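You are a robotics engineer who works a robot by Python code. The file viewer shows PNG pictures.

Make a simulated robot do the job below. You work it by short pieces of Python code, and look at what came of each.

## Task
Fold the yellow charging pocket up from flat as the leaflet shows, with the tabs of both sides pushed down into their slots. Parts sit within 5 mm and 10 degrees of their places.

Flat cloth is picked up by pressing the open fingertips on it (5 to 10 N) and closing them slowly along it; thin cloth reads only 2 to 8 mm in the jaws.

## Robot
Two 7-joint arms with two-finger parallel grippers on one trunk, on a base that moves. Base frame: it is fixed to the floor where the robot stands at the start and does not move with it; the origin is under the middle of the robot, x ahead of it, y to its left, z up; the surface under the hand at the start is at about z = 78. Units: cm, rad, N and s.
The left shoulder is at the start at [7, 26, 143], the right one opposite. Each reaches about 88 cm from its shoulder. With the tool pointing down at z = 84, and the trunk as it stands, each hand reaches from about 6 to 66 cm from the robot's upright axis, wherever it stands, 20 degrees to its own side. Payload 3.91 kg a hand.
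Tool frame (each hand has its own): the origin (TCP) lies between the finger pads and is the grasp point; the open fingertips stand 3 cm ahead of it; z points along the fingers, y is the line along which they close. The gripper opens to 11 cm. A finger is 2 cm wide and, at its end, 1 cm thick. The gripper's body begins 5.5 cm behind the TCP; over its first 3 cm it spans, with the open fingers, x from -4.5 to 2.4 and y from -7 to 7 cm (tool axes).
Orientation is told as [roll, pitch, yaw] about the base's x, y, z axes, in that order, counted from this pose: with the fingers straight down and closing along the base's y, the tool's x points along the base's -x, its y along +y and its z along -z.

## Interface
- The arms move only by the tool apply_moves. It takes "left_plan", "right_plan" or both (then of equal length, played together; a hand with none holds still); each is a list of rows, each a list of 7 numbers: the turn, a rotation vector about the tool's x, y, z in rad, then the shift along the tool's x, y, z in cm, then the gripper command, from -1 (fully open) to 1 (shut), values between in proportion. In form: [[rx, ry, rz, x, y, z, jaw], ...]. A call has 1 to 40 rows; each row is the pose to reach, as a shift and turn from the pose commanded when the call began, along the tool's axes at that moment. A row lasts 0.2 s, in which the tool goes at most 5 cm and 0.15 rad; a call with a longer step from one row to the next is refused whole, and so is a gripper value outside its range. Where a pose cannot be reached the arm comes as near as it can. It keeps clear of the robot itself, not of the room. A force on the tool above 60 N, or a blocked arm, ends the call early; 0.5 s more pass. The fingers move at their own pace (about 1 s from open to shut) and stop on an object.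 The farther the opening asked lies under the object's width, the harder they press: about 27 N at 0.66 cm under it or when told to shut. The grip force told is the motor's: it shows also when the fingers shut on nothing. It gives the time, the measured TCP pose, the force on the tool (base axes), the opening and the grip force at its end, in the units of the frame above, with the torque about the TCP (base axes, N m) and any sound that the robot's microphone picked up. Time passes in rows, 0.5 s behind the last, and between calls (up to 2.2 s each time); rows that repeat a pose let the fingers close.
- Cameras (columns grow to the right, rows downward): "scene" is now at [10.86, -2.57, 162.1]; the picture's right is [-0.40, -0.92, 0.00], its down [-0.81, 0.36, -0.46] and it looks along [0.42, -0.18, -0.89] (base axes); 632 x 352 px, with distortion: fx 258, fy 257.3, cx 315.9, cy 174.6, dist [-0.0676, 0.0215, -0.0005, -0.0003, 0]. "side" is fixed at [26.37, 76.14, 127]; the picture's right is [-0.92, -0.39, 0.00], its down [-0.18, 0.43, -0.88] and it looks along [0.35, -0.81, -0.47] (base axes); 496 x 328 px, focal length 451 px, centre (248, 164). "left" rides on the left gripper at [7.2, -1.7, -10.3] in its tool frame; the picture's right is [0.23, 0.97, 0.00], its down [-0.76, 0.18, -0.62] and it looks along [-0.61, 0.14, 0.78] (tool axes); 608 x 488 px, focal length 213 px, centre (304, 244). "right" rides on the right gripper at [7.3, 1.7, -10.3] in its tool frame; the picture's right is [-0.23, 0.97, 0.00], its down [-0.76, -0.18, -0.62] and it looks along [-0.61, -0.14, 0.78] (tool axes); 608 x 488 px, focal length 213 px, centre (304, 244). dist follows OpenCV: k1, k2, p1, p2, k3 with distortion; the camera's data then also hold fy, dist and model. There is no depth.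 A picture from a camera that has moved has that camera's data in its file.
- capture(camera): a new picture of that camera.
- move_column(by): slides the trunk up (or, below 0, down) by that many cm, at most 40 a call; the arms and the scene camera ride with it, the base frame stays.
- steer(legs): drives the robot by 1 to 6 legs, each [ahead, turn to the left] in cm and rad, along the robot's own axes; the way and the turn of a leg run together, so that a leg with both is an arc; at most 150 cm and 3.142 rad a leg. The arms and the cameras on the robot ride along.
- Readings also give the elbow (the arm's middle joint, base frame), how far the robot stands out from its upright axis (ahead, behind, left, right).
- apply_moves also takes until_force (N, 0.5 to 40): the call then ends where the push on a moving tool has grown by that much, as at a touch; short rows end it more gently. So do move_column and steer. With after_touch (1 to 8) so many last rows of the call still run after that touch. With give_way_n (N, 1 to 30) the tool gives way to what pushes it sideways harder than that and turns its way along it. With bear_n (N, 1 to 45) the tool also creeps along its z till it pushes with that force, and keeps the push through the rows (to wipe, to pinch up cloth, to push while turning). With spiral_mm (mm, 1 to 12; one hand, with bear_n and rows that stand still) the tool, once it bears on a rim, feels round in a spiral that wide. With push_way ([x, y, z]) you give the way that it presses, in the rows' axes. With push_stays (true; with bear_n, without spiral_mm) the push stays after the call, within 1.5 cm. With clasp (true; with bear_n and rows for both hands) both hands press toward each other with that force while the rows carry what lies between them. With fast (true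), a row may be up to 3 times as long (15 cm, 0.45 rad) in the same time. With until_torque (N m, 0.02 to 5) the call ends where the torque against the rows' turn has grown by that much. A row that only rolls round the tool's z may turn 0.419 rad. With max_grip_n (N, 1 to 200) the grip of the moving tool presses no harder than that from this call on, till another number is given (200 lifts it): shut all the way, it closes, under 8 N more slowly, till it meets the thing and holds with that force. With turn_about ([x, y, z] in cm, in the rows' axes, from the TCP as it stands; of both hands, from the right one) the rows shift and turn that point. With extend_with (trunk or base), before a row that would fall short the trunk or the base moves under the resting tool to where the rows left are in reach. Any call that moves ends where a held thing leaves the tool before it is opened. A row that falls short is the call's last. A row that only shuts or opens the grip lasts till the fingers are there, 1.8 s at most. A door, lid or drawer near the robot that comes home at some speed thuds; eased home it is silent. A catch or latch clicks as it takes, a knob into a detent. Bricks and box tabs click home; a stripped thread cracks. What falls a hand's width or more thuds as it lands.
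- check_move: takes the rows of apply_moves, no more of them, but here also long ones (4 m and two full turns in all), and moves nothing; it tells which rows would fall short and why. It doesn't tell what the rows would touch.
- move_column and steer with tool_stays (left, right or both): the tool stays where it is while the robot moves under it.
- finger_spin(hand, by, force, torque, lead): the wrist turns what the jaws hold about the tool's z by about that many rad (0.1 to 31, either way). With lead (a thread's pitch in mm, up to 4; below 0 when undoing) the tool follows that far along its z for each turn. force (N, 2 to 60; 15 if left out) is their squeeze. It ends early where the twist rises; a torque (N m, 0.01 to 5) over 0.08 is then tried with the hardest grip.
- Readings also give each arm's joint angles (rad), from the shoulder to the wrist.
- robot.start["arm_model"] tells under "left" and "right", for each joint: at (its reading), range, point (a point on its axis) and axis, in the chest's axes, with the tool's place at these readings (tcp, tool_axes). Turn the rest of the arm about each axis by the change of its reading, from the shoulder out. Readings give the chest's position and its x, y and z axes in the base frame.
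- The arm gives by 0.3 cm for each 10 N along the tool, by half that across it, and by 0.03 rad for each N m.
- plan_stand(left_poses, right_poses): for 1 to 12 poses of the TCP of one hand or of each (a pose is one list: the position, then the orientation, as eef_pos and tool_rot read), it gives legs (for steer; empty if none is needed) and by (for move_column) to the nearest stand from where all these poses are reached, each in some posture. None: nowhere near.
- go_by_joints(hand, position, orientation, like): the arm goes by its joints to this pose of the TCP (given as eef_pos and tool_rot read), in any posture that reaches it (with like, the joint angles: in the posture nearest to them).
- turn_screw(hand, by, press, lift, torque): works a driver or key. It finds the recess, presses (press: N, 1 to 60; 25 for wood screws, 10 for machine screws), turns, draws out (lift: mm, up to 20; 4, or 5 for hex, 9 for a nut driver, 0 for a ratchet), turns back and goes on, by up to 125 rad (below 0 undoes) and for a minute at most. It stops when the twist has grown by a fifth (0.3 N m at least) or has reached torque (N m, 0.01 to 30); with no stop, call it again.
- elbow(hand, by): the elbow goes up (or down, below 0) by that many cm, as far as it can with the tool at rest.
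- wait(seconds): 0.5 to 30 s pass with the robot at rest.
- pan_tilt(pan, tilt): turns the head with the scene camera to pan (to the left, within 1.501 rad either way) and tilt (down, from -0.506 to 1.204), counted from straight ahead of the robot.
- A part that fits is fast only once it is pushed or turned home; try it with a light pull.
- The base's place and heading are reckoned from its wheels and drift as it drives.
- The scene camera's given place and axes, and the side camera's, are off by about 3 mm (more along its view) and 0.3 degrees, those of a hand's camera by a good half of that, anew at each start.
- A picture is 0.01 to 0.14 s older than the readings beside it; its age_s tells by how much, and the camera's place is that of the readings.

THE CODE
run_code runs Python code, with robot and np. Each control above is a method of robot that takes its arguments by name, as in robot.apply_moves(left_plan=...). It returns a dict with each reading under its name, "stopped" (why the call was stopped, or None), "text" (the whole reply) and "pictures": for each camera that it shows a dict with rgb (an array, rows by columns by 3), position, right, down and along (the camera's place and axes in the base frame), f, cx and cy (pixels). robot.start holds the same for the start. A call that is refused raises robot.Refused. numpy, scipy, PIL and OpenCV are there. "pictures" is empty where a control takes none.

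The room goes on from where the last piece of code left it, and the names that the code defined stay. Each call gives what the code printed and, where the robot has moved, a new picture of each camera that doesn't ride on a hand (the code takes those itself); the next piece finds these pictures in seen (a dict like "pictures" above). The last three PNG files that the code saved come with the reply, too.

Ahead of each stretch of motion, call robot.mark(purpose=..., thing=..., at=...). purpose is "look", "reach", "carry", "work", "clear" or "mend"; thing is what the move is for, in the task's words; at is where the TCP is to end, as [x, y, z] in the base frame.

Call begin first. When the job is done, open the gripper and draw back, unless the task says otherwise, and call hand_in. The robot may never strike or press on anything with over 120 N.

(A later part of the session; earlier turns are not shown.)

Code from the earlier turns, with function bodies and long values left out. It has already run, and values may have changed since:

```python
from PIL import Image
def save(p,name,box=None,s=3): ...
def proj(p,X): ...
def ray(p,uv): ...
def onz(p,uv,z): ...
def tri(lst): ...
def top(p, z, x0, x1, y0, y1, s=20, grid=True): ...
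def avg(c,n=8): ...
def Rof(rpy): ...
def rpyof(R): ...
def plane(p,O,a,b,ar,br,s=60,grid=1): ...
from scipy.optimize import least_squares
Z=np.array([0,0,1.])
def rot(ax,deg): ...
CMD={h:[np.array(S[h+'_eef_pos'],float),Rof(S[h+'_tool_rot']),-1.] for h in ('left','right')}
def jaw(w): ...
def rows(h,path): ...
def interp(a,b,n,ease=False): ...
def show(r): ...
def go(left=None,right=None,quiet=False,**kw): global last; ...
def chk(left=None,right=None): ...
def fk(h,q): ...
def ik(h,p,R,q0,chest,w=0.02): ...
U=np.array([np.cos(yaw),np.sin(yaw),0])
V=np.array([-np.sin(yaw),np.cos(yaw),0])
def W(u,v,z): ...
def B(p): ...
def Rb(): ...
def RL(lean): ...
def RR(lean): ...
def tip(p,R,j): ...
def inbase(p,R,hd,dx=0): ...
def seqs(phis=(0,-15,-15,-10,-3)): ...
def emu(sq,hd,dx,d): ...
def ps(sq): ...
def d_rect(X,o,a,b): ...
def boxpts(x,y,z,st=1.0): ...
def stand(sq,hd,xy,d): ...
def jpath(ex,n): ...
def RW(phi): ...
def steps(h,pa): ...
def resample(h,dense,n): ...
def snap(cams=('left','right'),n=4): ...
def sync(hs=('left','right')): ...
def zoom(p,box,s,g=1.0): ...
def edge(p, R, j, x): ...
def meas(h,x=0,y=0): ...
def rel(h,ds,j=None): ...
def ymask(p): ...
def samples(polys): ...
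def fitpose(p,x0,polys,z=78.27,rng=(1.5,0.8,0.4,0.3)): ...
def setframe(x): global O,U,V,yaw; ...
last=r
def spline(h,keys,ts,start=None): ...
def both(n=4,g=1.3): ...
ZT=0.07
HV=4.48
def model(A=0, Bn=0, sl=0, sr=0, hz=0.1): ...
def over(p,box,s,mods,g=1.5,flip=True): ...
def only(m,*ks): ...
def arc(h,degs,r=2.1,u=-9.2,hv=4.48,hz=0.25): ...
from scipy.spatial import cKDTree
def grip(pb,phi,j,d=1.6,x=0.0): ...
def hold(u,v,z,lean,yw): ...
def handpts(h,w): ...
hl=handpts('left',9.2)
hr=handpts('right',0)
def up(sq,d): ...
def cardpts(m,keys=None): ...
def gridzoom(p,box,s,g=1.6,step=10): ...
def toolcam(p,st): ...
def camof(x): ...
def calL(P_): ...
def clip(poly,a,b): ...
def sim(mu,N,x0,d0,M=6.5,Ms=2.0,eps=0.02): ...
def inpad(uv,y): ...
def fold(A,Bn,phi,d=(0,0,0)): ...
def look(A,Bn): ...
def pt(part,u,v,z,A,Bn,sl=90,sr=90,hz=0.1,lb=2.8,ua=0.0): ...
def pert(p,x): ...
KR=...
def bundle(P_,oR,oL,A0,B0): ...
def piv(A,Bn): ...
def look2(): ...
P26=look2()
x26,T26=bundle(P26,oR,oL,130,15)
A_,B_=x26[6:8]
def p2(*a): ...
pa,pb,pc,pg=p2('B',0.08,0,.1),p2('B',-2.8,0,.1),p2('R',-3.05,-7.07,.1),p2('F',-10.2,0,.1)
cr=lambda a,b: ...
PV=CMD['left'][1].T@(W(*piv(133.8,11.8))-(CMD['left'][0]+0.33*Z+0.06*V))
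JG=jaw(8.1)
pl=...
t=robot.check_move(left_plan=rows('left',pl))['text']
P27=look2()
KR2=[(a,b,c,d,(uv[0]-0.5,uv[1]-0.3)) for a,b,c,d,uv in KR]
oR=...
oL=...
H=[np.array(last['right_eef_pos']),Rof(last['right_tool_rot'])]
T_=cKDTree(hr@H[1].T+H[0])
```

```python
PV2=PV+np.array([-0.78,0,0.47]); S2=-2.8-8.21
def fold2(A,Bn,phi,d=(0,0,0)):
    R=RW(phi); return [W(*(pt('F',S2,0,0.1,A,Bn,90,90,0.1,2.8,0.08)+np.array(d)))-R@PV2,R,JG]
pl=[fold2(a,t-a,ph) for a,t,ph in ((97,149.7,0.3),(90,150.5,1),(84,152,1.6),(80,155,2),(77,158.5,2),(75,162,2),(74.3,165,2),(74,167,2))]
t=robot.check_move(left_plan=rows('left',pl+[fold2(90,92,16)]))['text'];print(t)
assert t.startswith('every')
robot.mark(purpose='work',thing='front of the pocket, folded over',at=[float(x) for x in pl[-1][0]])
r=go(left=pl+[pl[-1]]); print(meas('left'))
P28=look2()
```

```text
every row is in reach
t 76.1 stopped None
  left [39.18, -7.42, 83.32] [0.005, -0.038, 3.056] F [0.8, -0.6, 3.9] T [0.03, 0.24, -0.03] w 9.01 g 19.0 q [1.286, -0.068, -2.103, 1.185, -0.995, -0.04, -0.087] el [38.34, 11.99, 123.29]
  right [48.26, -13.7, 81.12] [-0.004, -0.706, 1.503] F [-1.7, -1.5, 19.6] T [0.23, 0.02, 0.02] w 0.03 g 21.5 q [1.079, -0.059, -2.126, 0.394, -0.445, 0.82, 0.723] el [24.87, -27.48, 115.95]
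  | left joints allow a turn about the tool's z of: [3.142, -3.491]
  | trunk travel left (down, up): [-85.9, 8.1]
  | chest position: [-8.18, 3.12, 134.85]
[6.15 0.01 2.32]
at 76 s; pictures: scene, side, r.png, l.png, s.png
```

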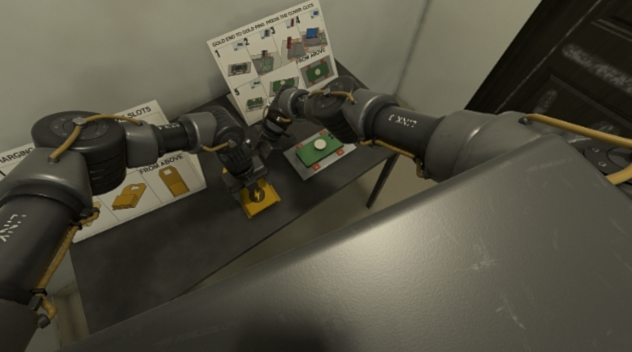

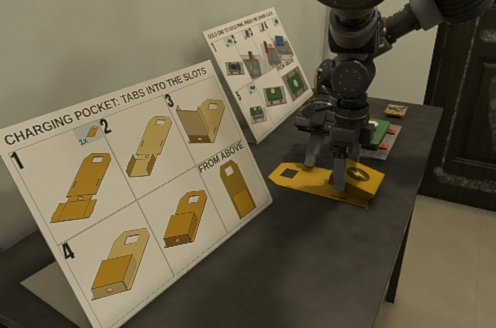

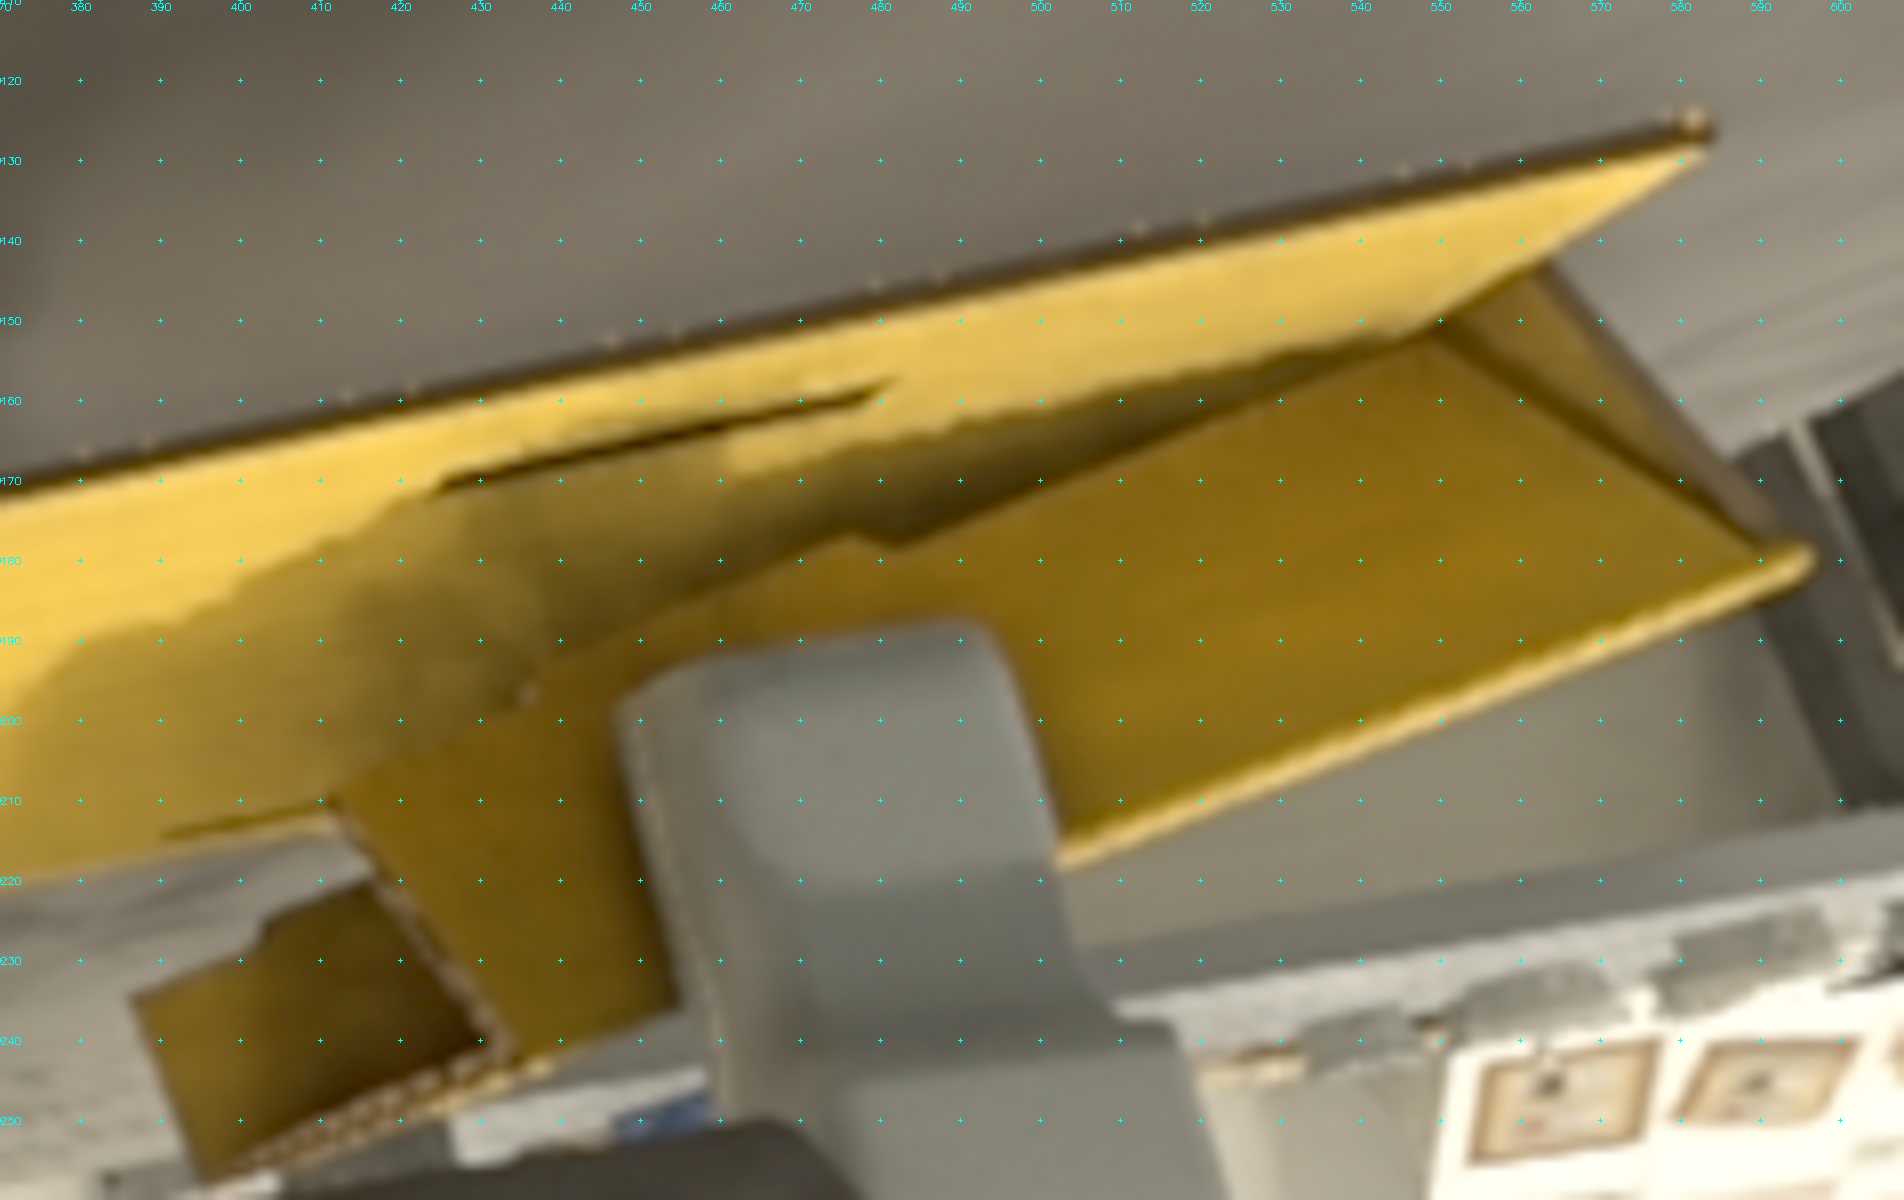

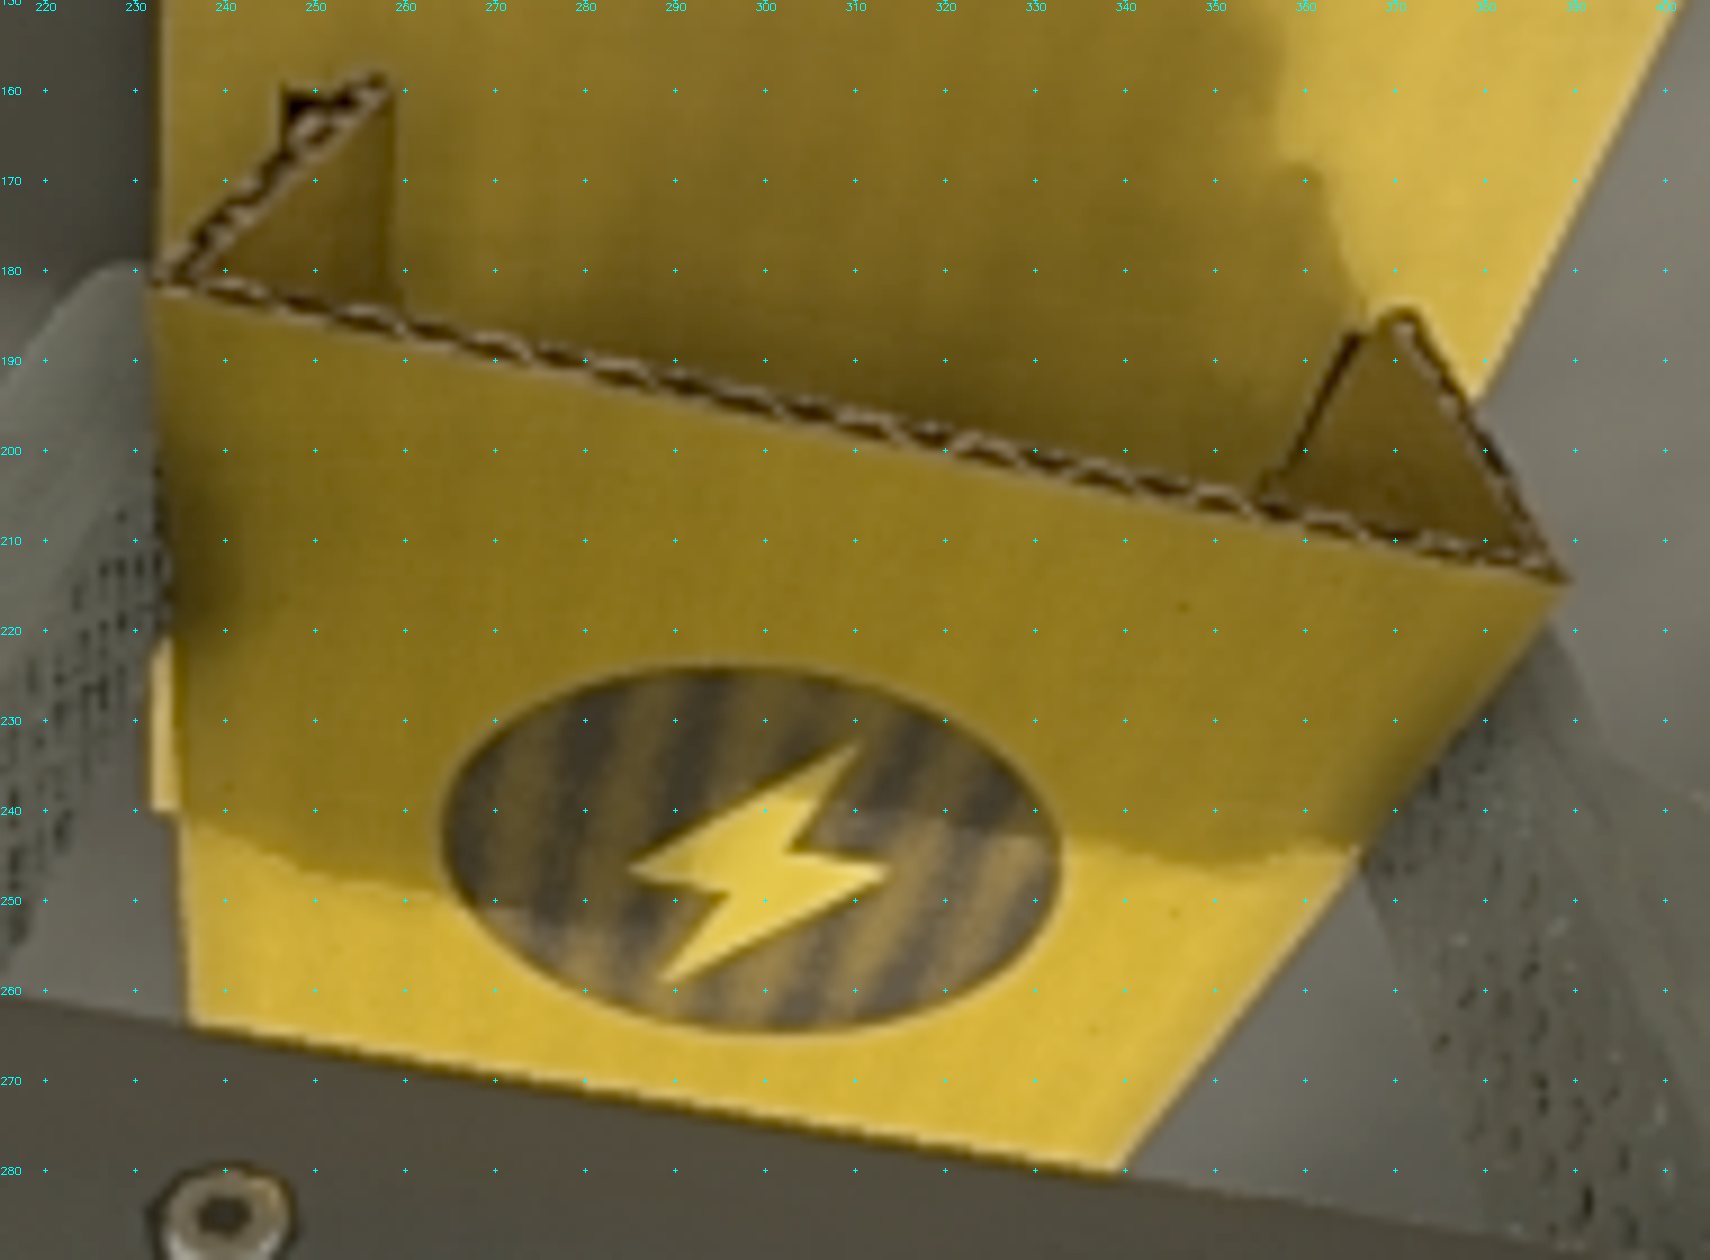

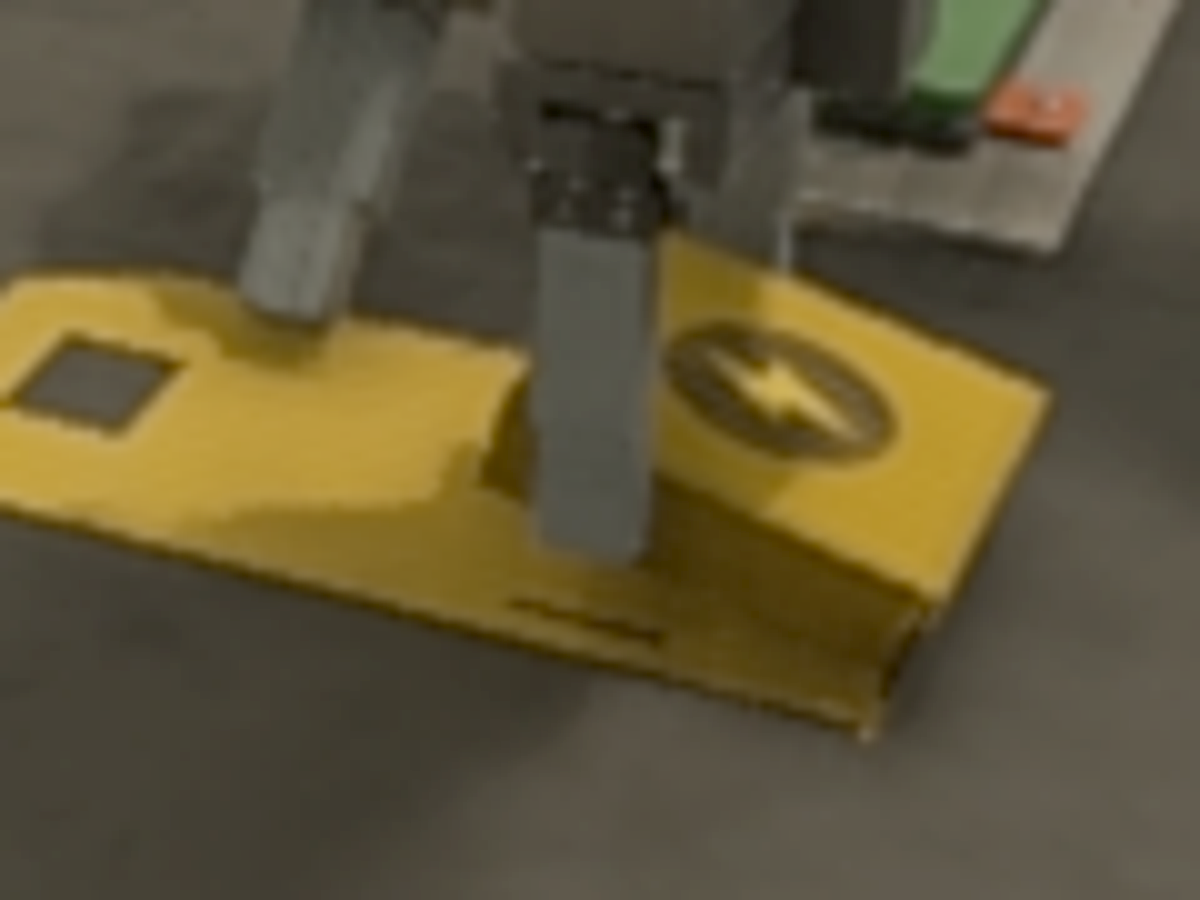

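```python
JG=jaw(8.6)
r=go(left=[fold2(75,92,2.5),fold2(75.5,91.5,3),fold2(75.5,91.5,3),fold2(75.5,91.5,3)],max_grip_n=5); print(meas('left'))
P29=look2()
```

```text
t 77.9 stopped None
  left [39.17, -7.49, 83.4] [0.005, -0.049, 3.056] F [2.3, -2.2, 1.5] T [-0.18, 0.01, 0.02] w 9.13 g 6.4 q [1.285, -0.07, -2.103, 1.173, -0.997, -0.026, -0.096] el [38.66, 11.96, 122.52]
  right [48.27, -13.7, 81.12] [-0.002, -0.706, 1.503] F [-3.0, 0.6, 20.5] T [0.2, 0.06, 0.01] w 0.03 g 21.2 q [1.079, -0.059, -2.126, 0.396, -0.447, 0.82, 0.723] el [24.63, -27.68, 115.51]
  | left_mean force: [2.01, -1.9, 1.87]
  | right_mean force: [-2.3, -0.58, 19.96]
  | left joints allow a turn about the tool's z of: [3.142, -3.491]
  | trunk travel left (down, up): [-85.9, 8.1]
  | chest position: [-8.15, 3.1, 134.85]
[ 6.11 -0.06  2.4 ]
at 78 s; pictures: scene, side, r.png, l.png, s.png
```

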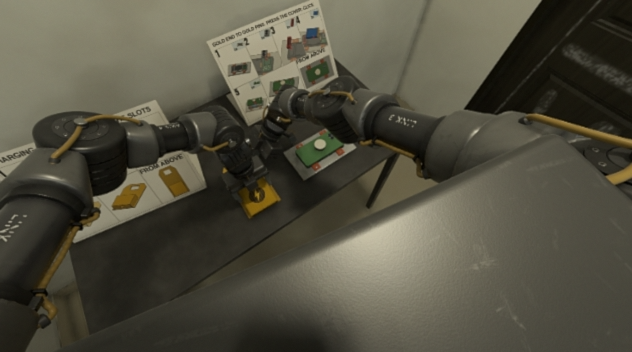

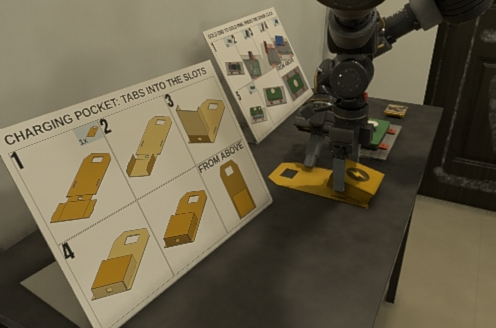

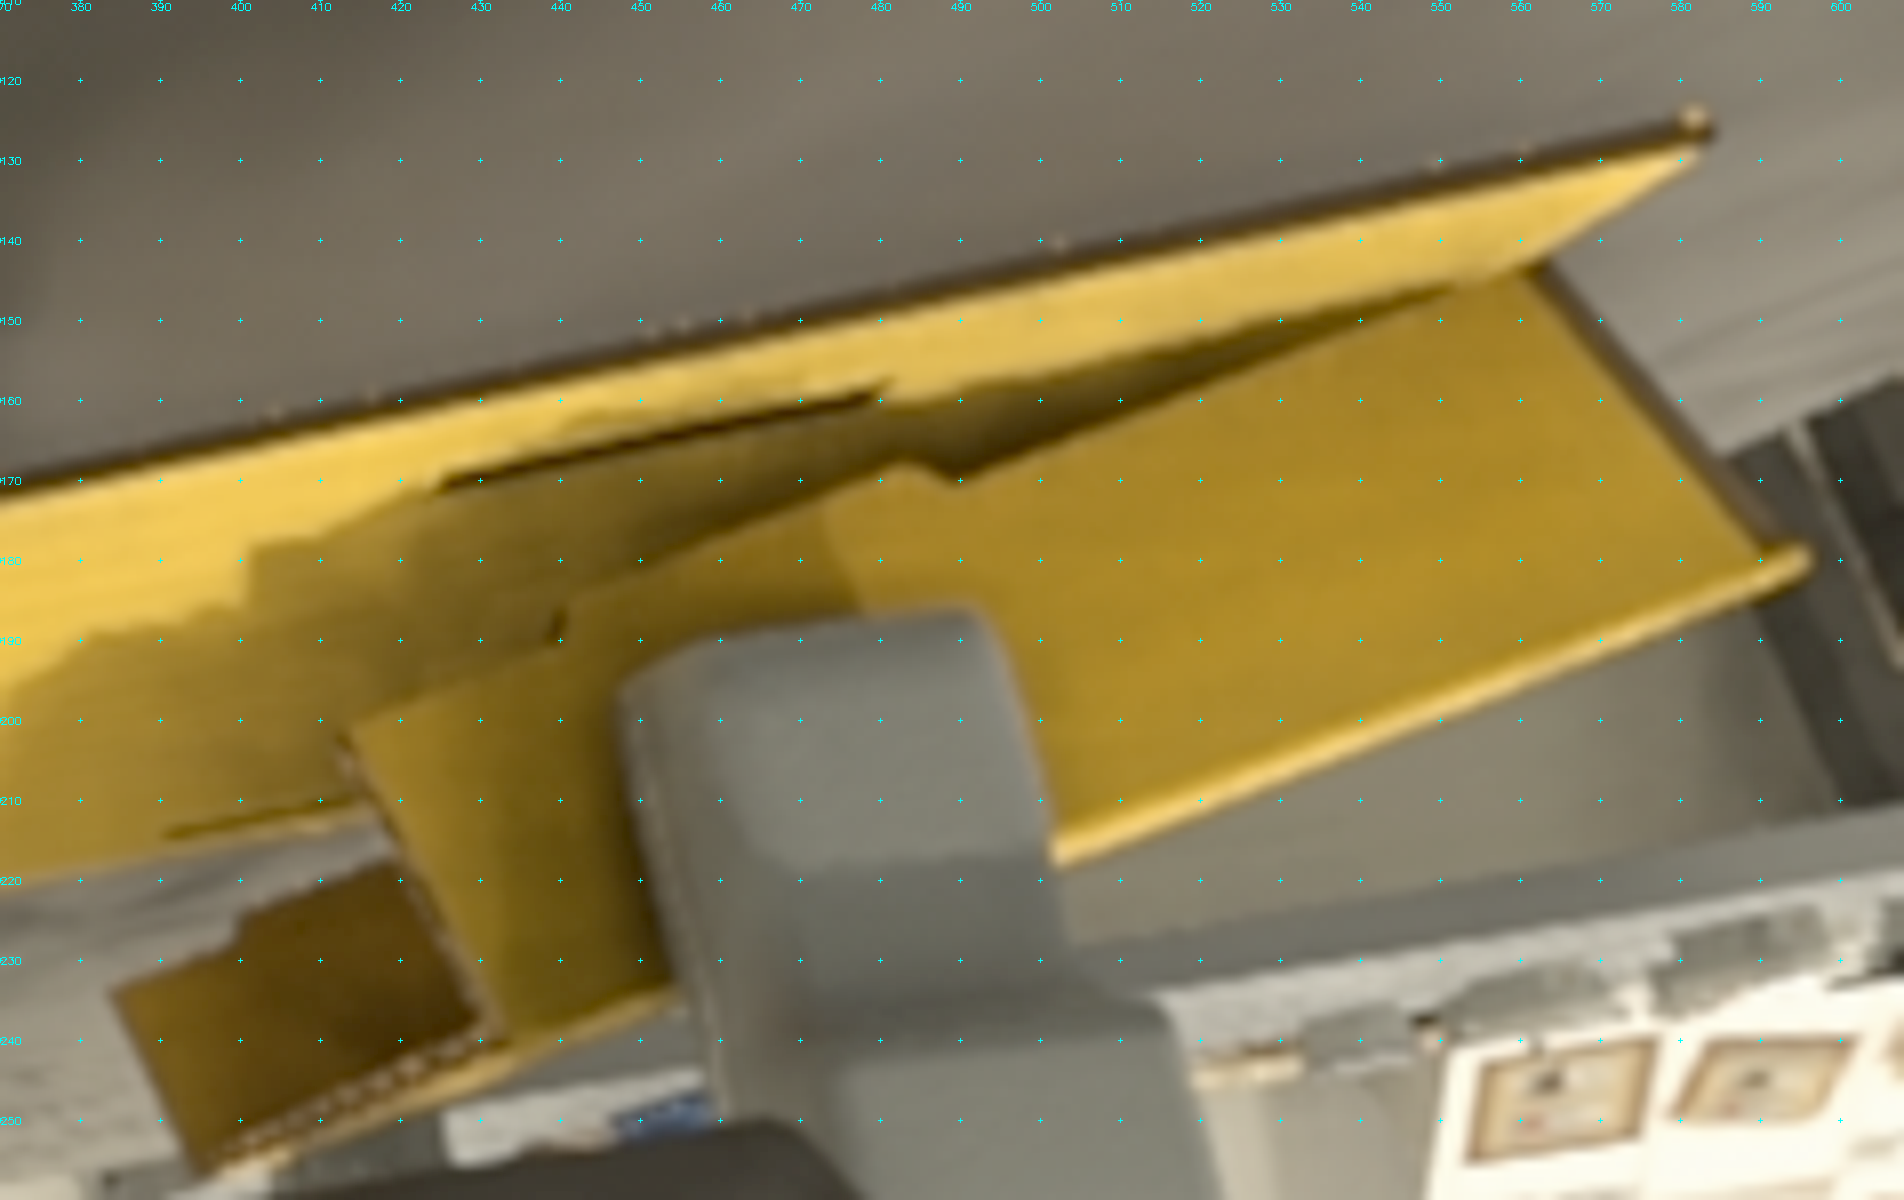

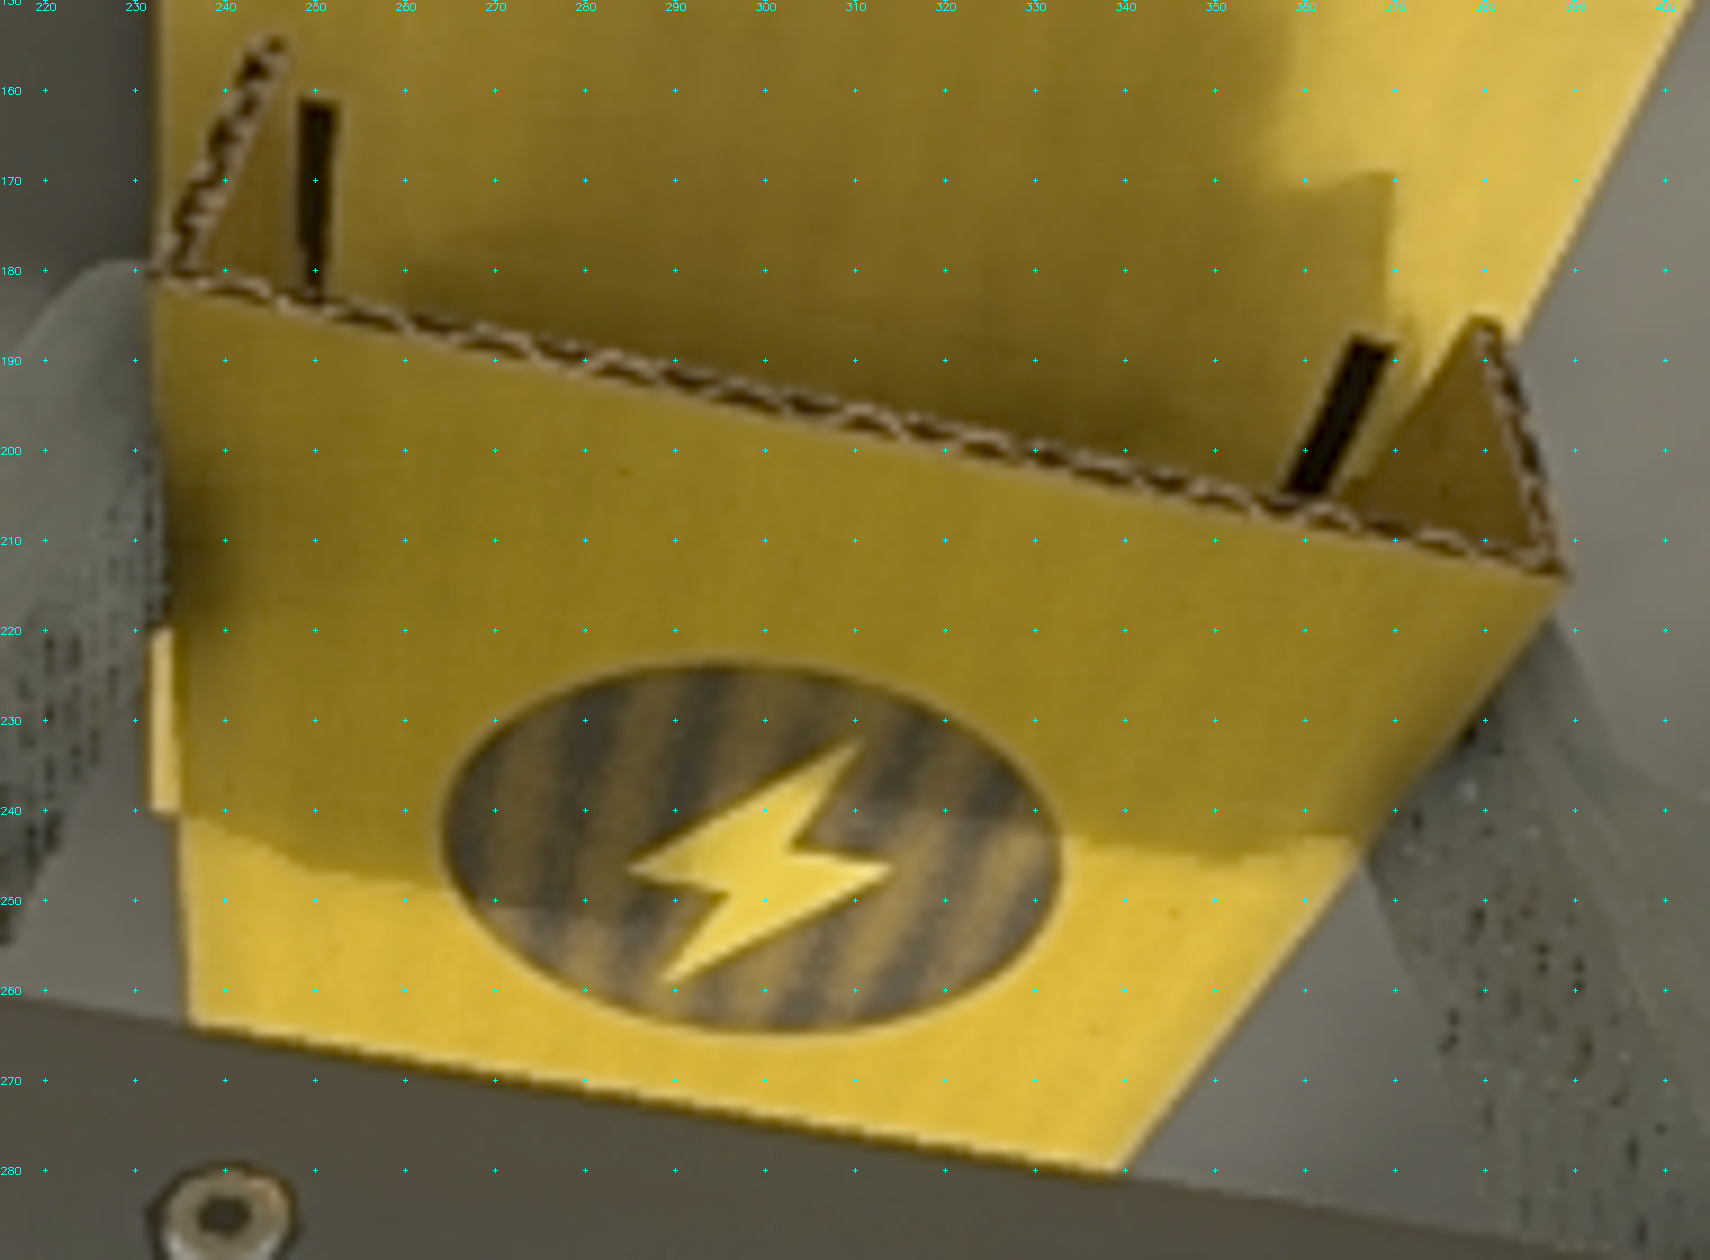

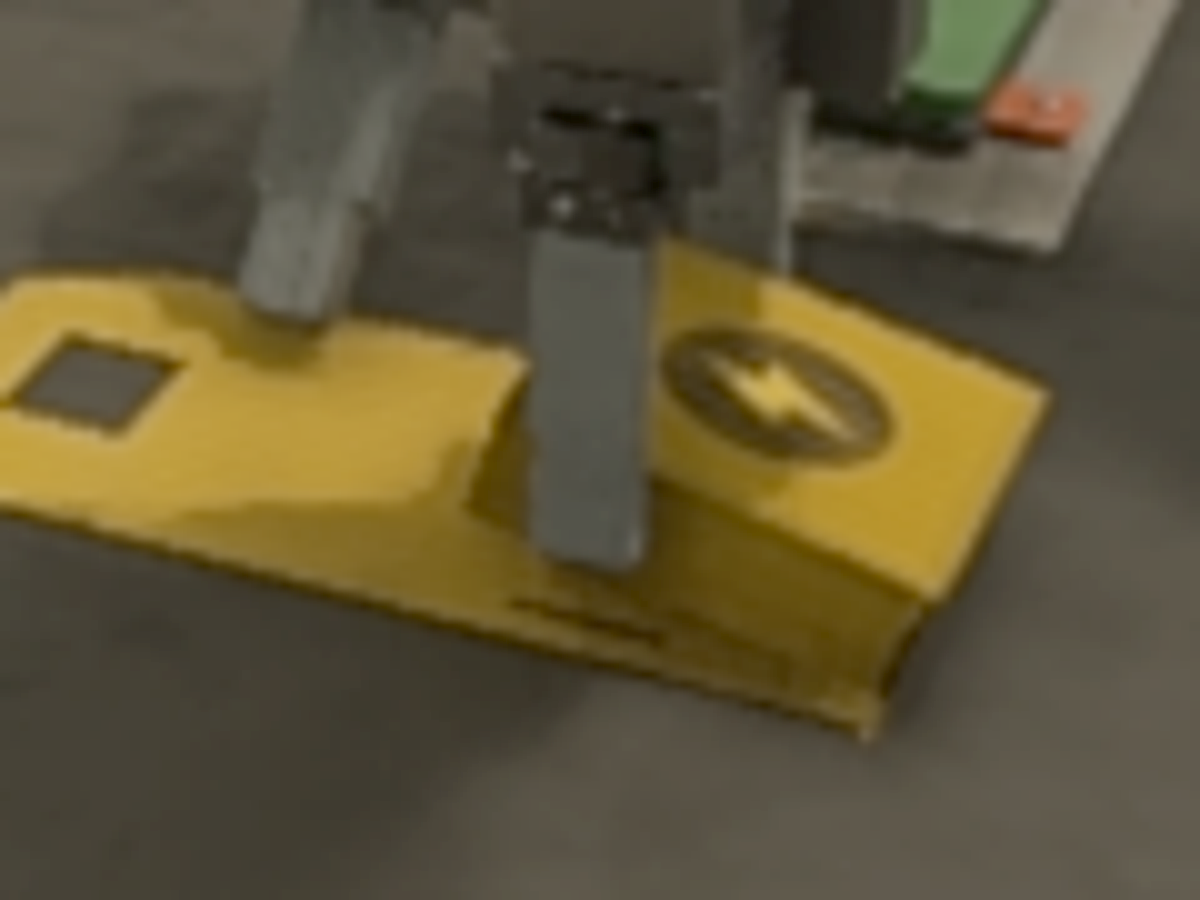

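```python
oR=KR2+[('R',-7.2,-7.07,0,(489.5,170.7)),('R',-7.4,-7.35,0,(482.5,167.5)),('R',-10.05,-7.35,0,(441,185.3)),('R',-10.2,-7.07,0,(440.3,190.5)),('R',-11.92,-7.07,0,(413.3,201.3)),('L',-11.92,7.07,.2,(383.5,234)),('B',0,-4.5,0,(563.5,142)),('F',-11.92,-HV,0,(435,243.5))]
oL=[('F',-11.92,HV,0,(231.7,182.3)),('F',-11.92,-HV,0,(389.3,214.3)),('L',-11.92,7.07,.2,(247.5,154)),('L',-11.92,7.07,0,(243.5,153.2)),('R',-11.92,-7.07,.2,(378,184.8)),('R',-11.92,-7.07,0,(381.7,185.7)),('K',7.75,-4.28,.2,(365.2,187)),('K',7.75,-4.68,.2,(370.2,188.2)),('K',7.75,4.68,.2,(248,160.7)),('K',7.75,4.28,.2,(252.9,161.7)),('K',-.05,5.65,.2,(231.7,240)),('F',-2.8,HV,0,(236,263.7)),('F',-2.8,-HV,0,(339.3,280.3))]
x29,T29=bundle(P29,oR,oL,78,90)
print(np.array(last['left_eef_pos'])-CMD['left'][0])
x=x29
for A in (x[6],180-x[7]):
  for sgn,k in ((1,'L'),(-1,'R')):
    print(k,[np.round(pt(k,u,sgn*7.35,.1,A,*x[7:10],*x[22:]),2) for u in (-7.4,-10.05)])
```

```text
shift [-0.1  -0.04 -0.1 ] rot [-0.07  0.    0.17] A,B,sl,sr [68.6 98.6 92.2 91.6] hz,lb,ua [0.13 2.5  0.11]
camL [ 0.019  0.014  0.116  0.     0.    -0.001] camR [-0.083 -0.06  -0.096 -0.006 -0.002  0.007]
[ 1.  -0.2 -0.9  0.6 -0.4  0.2  0.3  0.2  1.2 -0.1  0.3 -0.4  0.1  0.
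 -0.1 -0.1 -1.4 -0.7 -0.6 -0.4  0.1 -0.2  1.9  2.  -3.2  0.8  1.3 -0.2
  0.7  0.4 -0.6  0.  -0.7 -0.4  0.4 -0.5  0.1  0.5 -1.1  0.5  1.   0.
 -1.   0.3  0.6 -0.2 -0.9 -0.2  0.2  0.6 -0.5  0.3  0.1 -0.1  0.2  0.2
 -0.3  0.1 -0.1 -0.4 -0.  -2.1]
corner in tool [1.99 0.03 0.81] origin [32.82 -6.98 77.97] yaw -4.828954154033268
[0.04367226 0.03556742 0.12995122]
L [array([4.56, 4.4 , 0.91]), array([7.15, 4.4 , 1.5 ])]
R [array([ 4.56, -4.42,  0.91]), array([ 7.15, -4.42,  1.5 ])]
L [array([ 4.61,  4.4 , -0.09]), array([ 7.26,  4.4 , -0.09])]
R [array([ 4.61, -4.42, -0.09]), array([ 7.26, -4.42, -0.09])]
at 78 s; pictures: none, as the robot has not moved
```

```python
def calR(P_,K):
    cr_=P_['right']
    def f(x):
        c=pert(cr_,x); return np.r_[np.concatenate([(proj(c,W(u,v,z+ZT))-uv)/0.5 for _,u,v,z,uv in K]),x[:3]/0.2,x[3:]/0.008]
    s=least_squares(f,np.zeros(6),loss='soft_l1'); print(np.round(s.x,3),np.round(s.fun[:-6]*.5,1)); return pert(cr_,s.x)
CRc=calR(P29,KR2)
def onv(p,uv,v):
    d=ray(p,uv); t=(v-B(p['position'])[1])/(d@V); return np.round(B(p['position']+t*d),2)
for n,uv in [('tab rear root',(489.5,170.7)),('tab rear tip',(482.5,167.5)),('tab front tip',(441,185.3)),('tab front root',(440.3,190.5)),('side free tip',(413.3,201.3)),('side rear tip',(560,144)),('top rear',(596,182)),('top free',(435,243.5))]: print(n,onv(CRc,uv,-4.55))
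print('slot',[np.round(B(onz(CRc,uv,78.27)),2) for uv in [(482.5,156.8),(477.5,160.3),(426,169),(423,171.8)]])
print('finger',onv(CRc,(447,196),-4.57),onv(CRc,(491,185.5),-5.2))
def side_view(P_,name='v.png'):
    q=dict(CRc); q['rgb']=P_['right']['rgb']; q['cx']-=.5;q['cy']-=.5
    im=plane(q,W(0,-4.5,0),U,-Z,(-2,11),(-6,1),130); Image.fromarray(np.clip(255*(im/255)**.7,0,255).astype(np.uint8)).save(name)
side_view(P29)
```

```text
[-0.072 -0.053  0.031 -0.006 -0.002  0.003] [ 0.2 -0.3  0.6  0.3 -0.5 -0.  -0.6 -0.4  0.4 -0.5  0.1  0.5 -1.9  0.4
  0.4 -0.  -1.2  0.3  0.4 -0.3]
tab rear root [ 4.24 -4.55  1.19]
tab rear tip [ 4.55 -4.55  0.9 ]
tab front tip [ 7.09 -4.55  1.51]
tab front root [ 7.22 -4.55  1.83]
side free tip [ 8.89 -4.55  2.2 ]
side rear tip [ 0.18 -4.55  0.4 ]
top rear [-0.69 -4.55  3.05]
top free [ 8.34 -4.55  4.99]
slot [array([ 4.44, -4.67,  0.27]), array([ 4.51, -4.33,  0.27]), array([ 7.67, -4.57,  0.27]), array([ 7.73, -4.25,  0.27])]
finger [ 6.95 -4.57  2.26] [ 4.92 -5.2   2.33]
at 78 s; pictures: v.png
```

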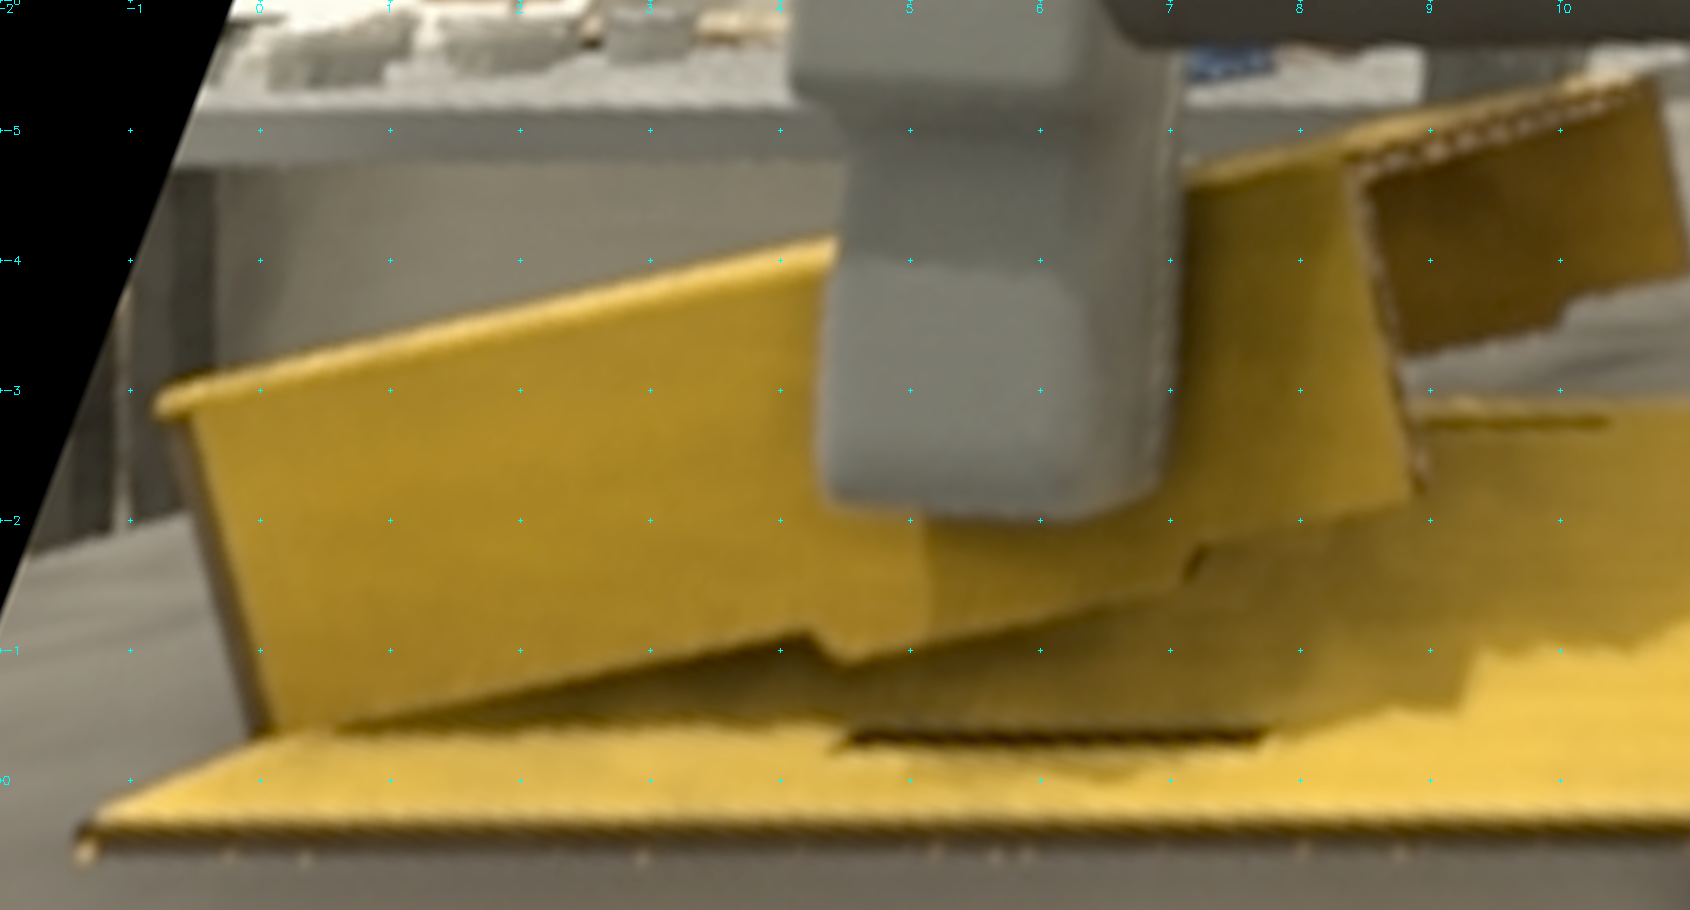

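```python
G0=[CMD['left'][0].copy(),CMD['left'][1].copy()]; AX=W(0.03,0,0.2)
def down(deg,du,dv=0):
    R=rot(V,deg); return [AX+R@(G0[0]-AX)+du*U+dv*V,R@G0[1],JG]
pl=[down(d,u,-0.04) for d,u in ((1,0.1),(3,0.2),(5,0.27),(6.5,0.3),(7.3,0.3),(7.3,0.3))]
t=robot.check_move(left_plan=rows('left',pl+[down(14,0.3)]))['text'];print(t)
assert t.startswith('every')
robot.mark(purpose='work',thing='tabs of both sides, into their slots',at=[float(x) for x in down(12.5,0.3)[0]])
r=go(left=pl); print(meas('left'))
def look3():
    p=snap(('left','right','side'),6)
    side_view(p)
    Image.fromarray(gridzoom(p['left'],(215,135,415,225),9,1.7)).save('l.png')
    return p
P30=look3()
```

```text
every row is in reach
t 79.2 stopped None
  left [40.09, -7.4, 82.29] [0.005, -0.181, 3.055] F [1.4, -1.7, 1.7] T [0.07, 0.04, 0.03] w 9.13 g 6.7 q [1.255, -0.117, -2.124, 0.953, -1.012, 0.197, -0.232] el [37.3, 10.55, 121.75]
  right [48.27, -13.7, 81.12] [-0.002, -0.706, 1.503] F [-2.6, 0.0, 20.0] T [0.22, 0.02, 0.03] w 0.03 g 21.2 q [1.079, -0.059, -2.126, 0.396, -0.447, 0.82, 0.723] el [24.63, -27.68, 115.51]
  | left joints allow a turn about the tool's z of: [2.967, -3.84]
  | trunk travel left (down, up): [-85.9, 8.1]
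  | chest position: [-8.16, 3.11, 134.85]
[6.63 0.11 1.34]
at 79 s; pictures: scene, side, v.png, l.png
```

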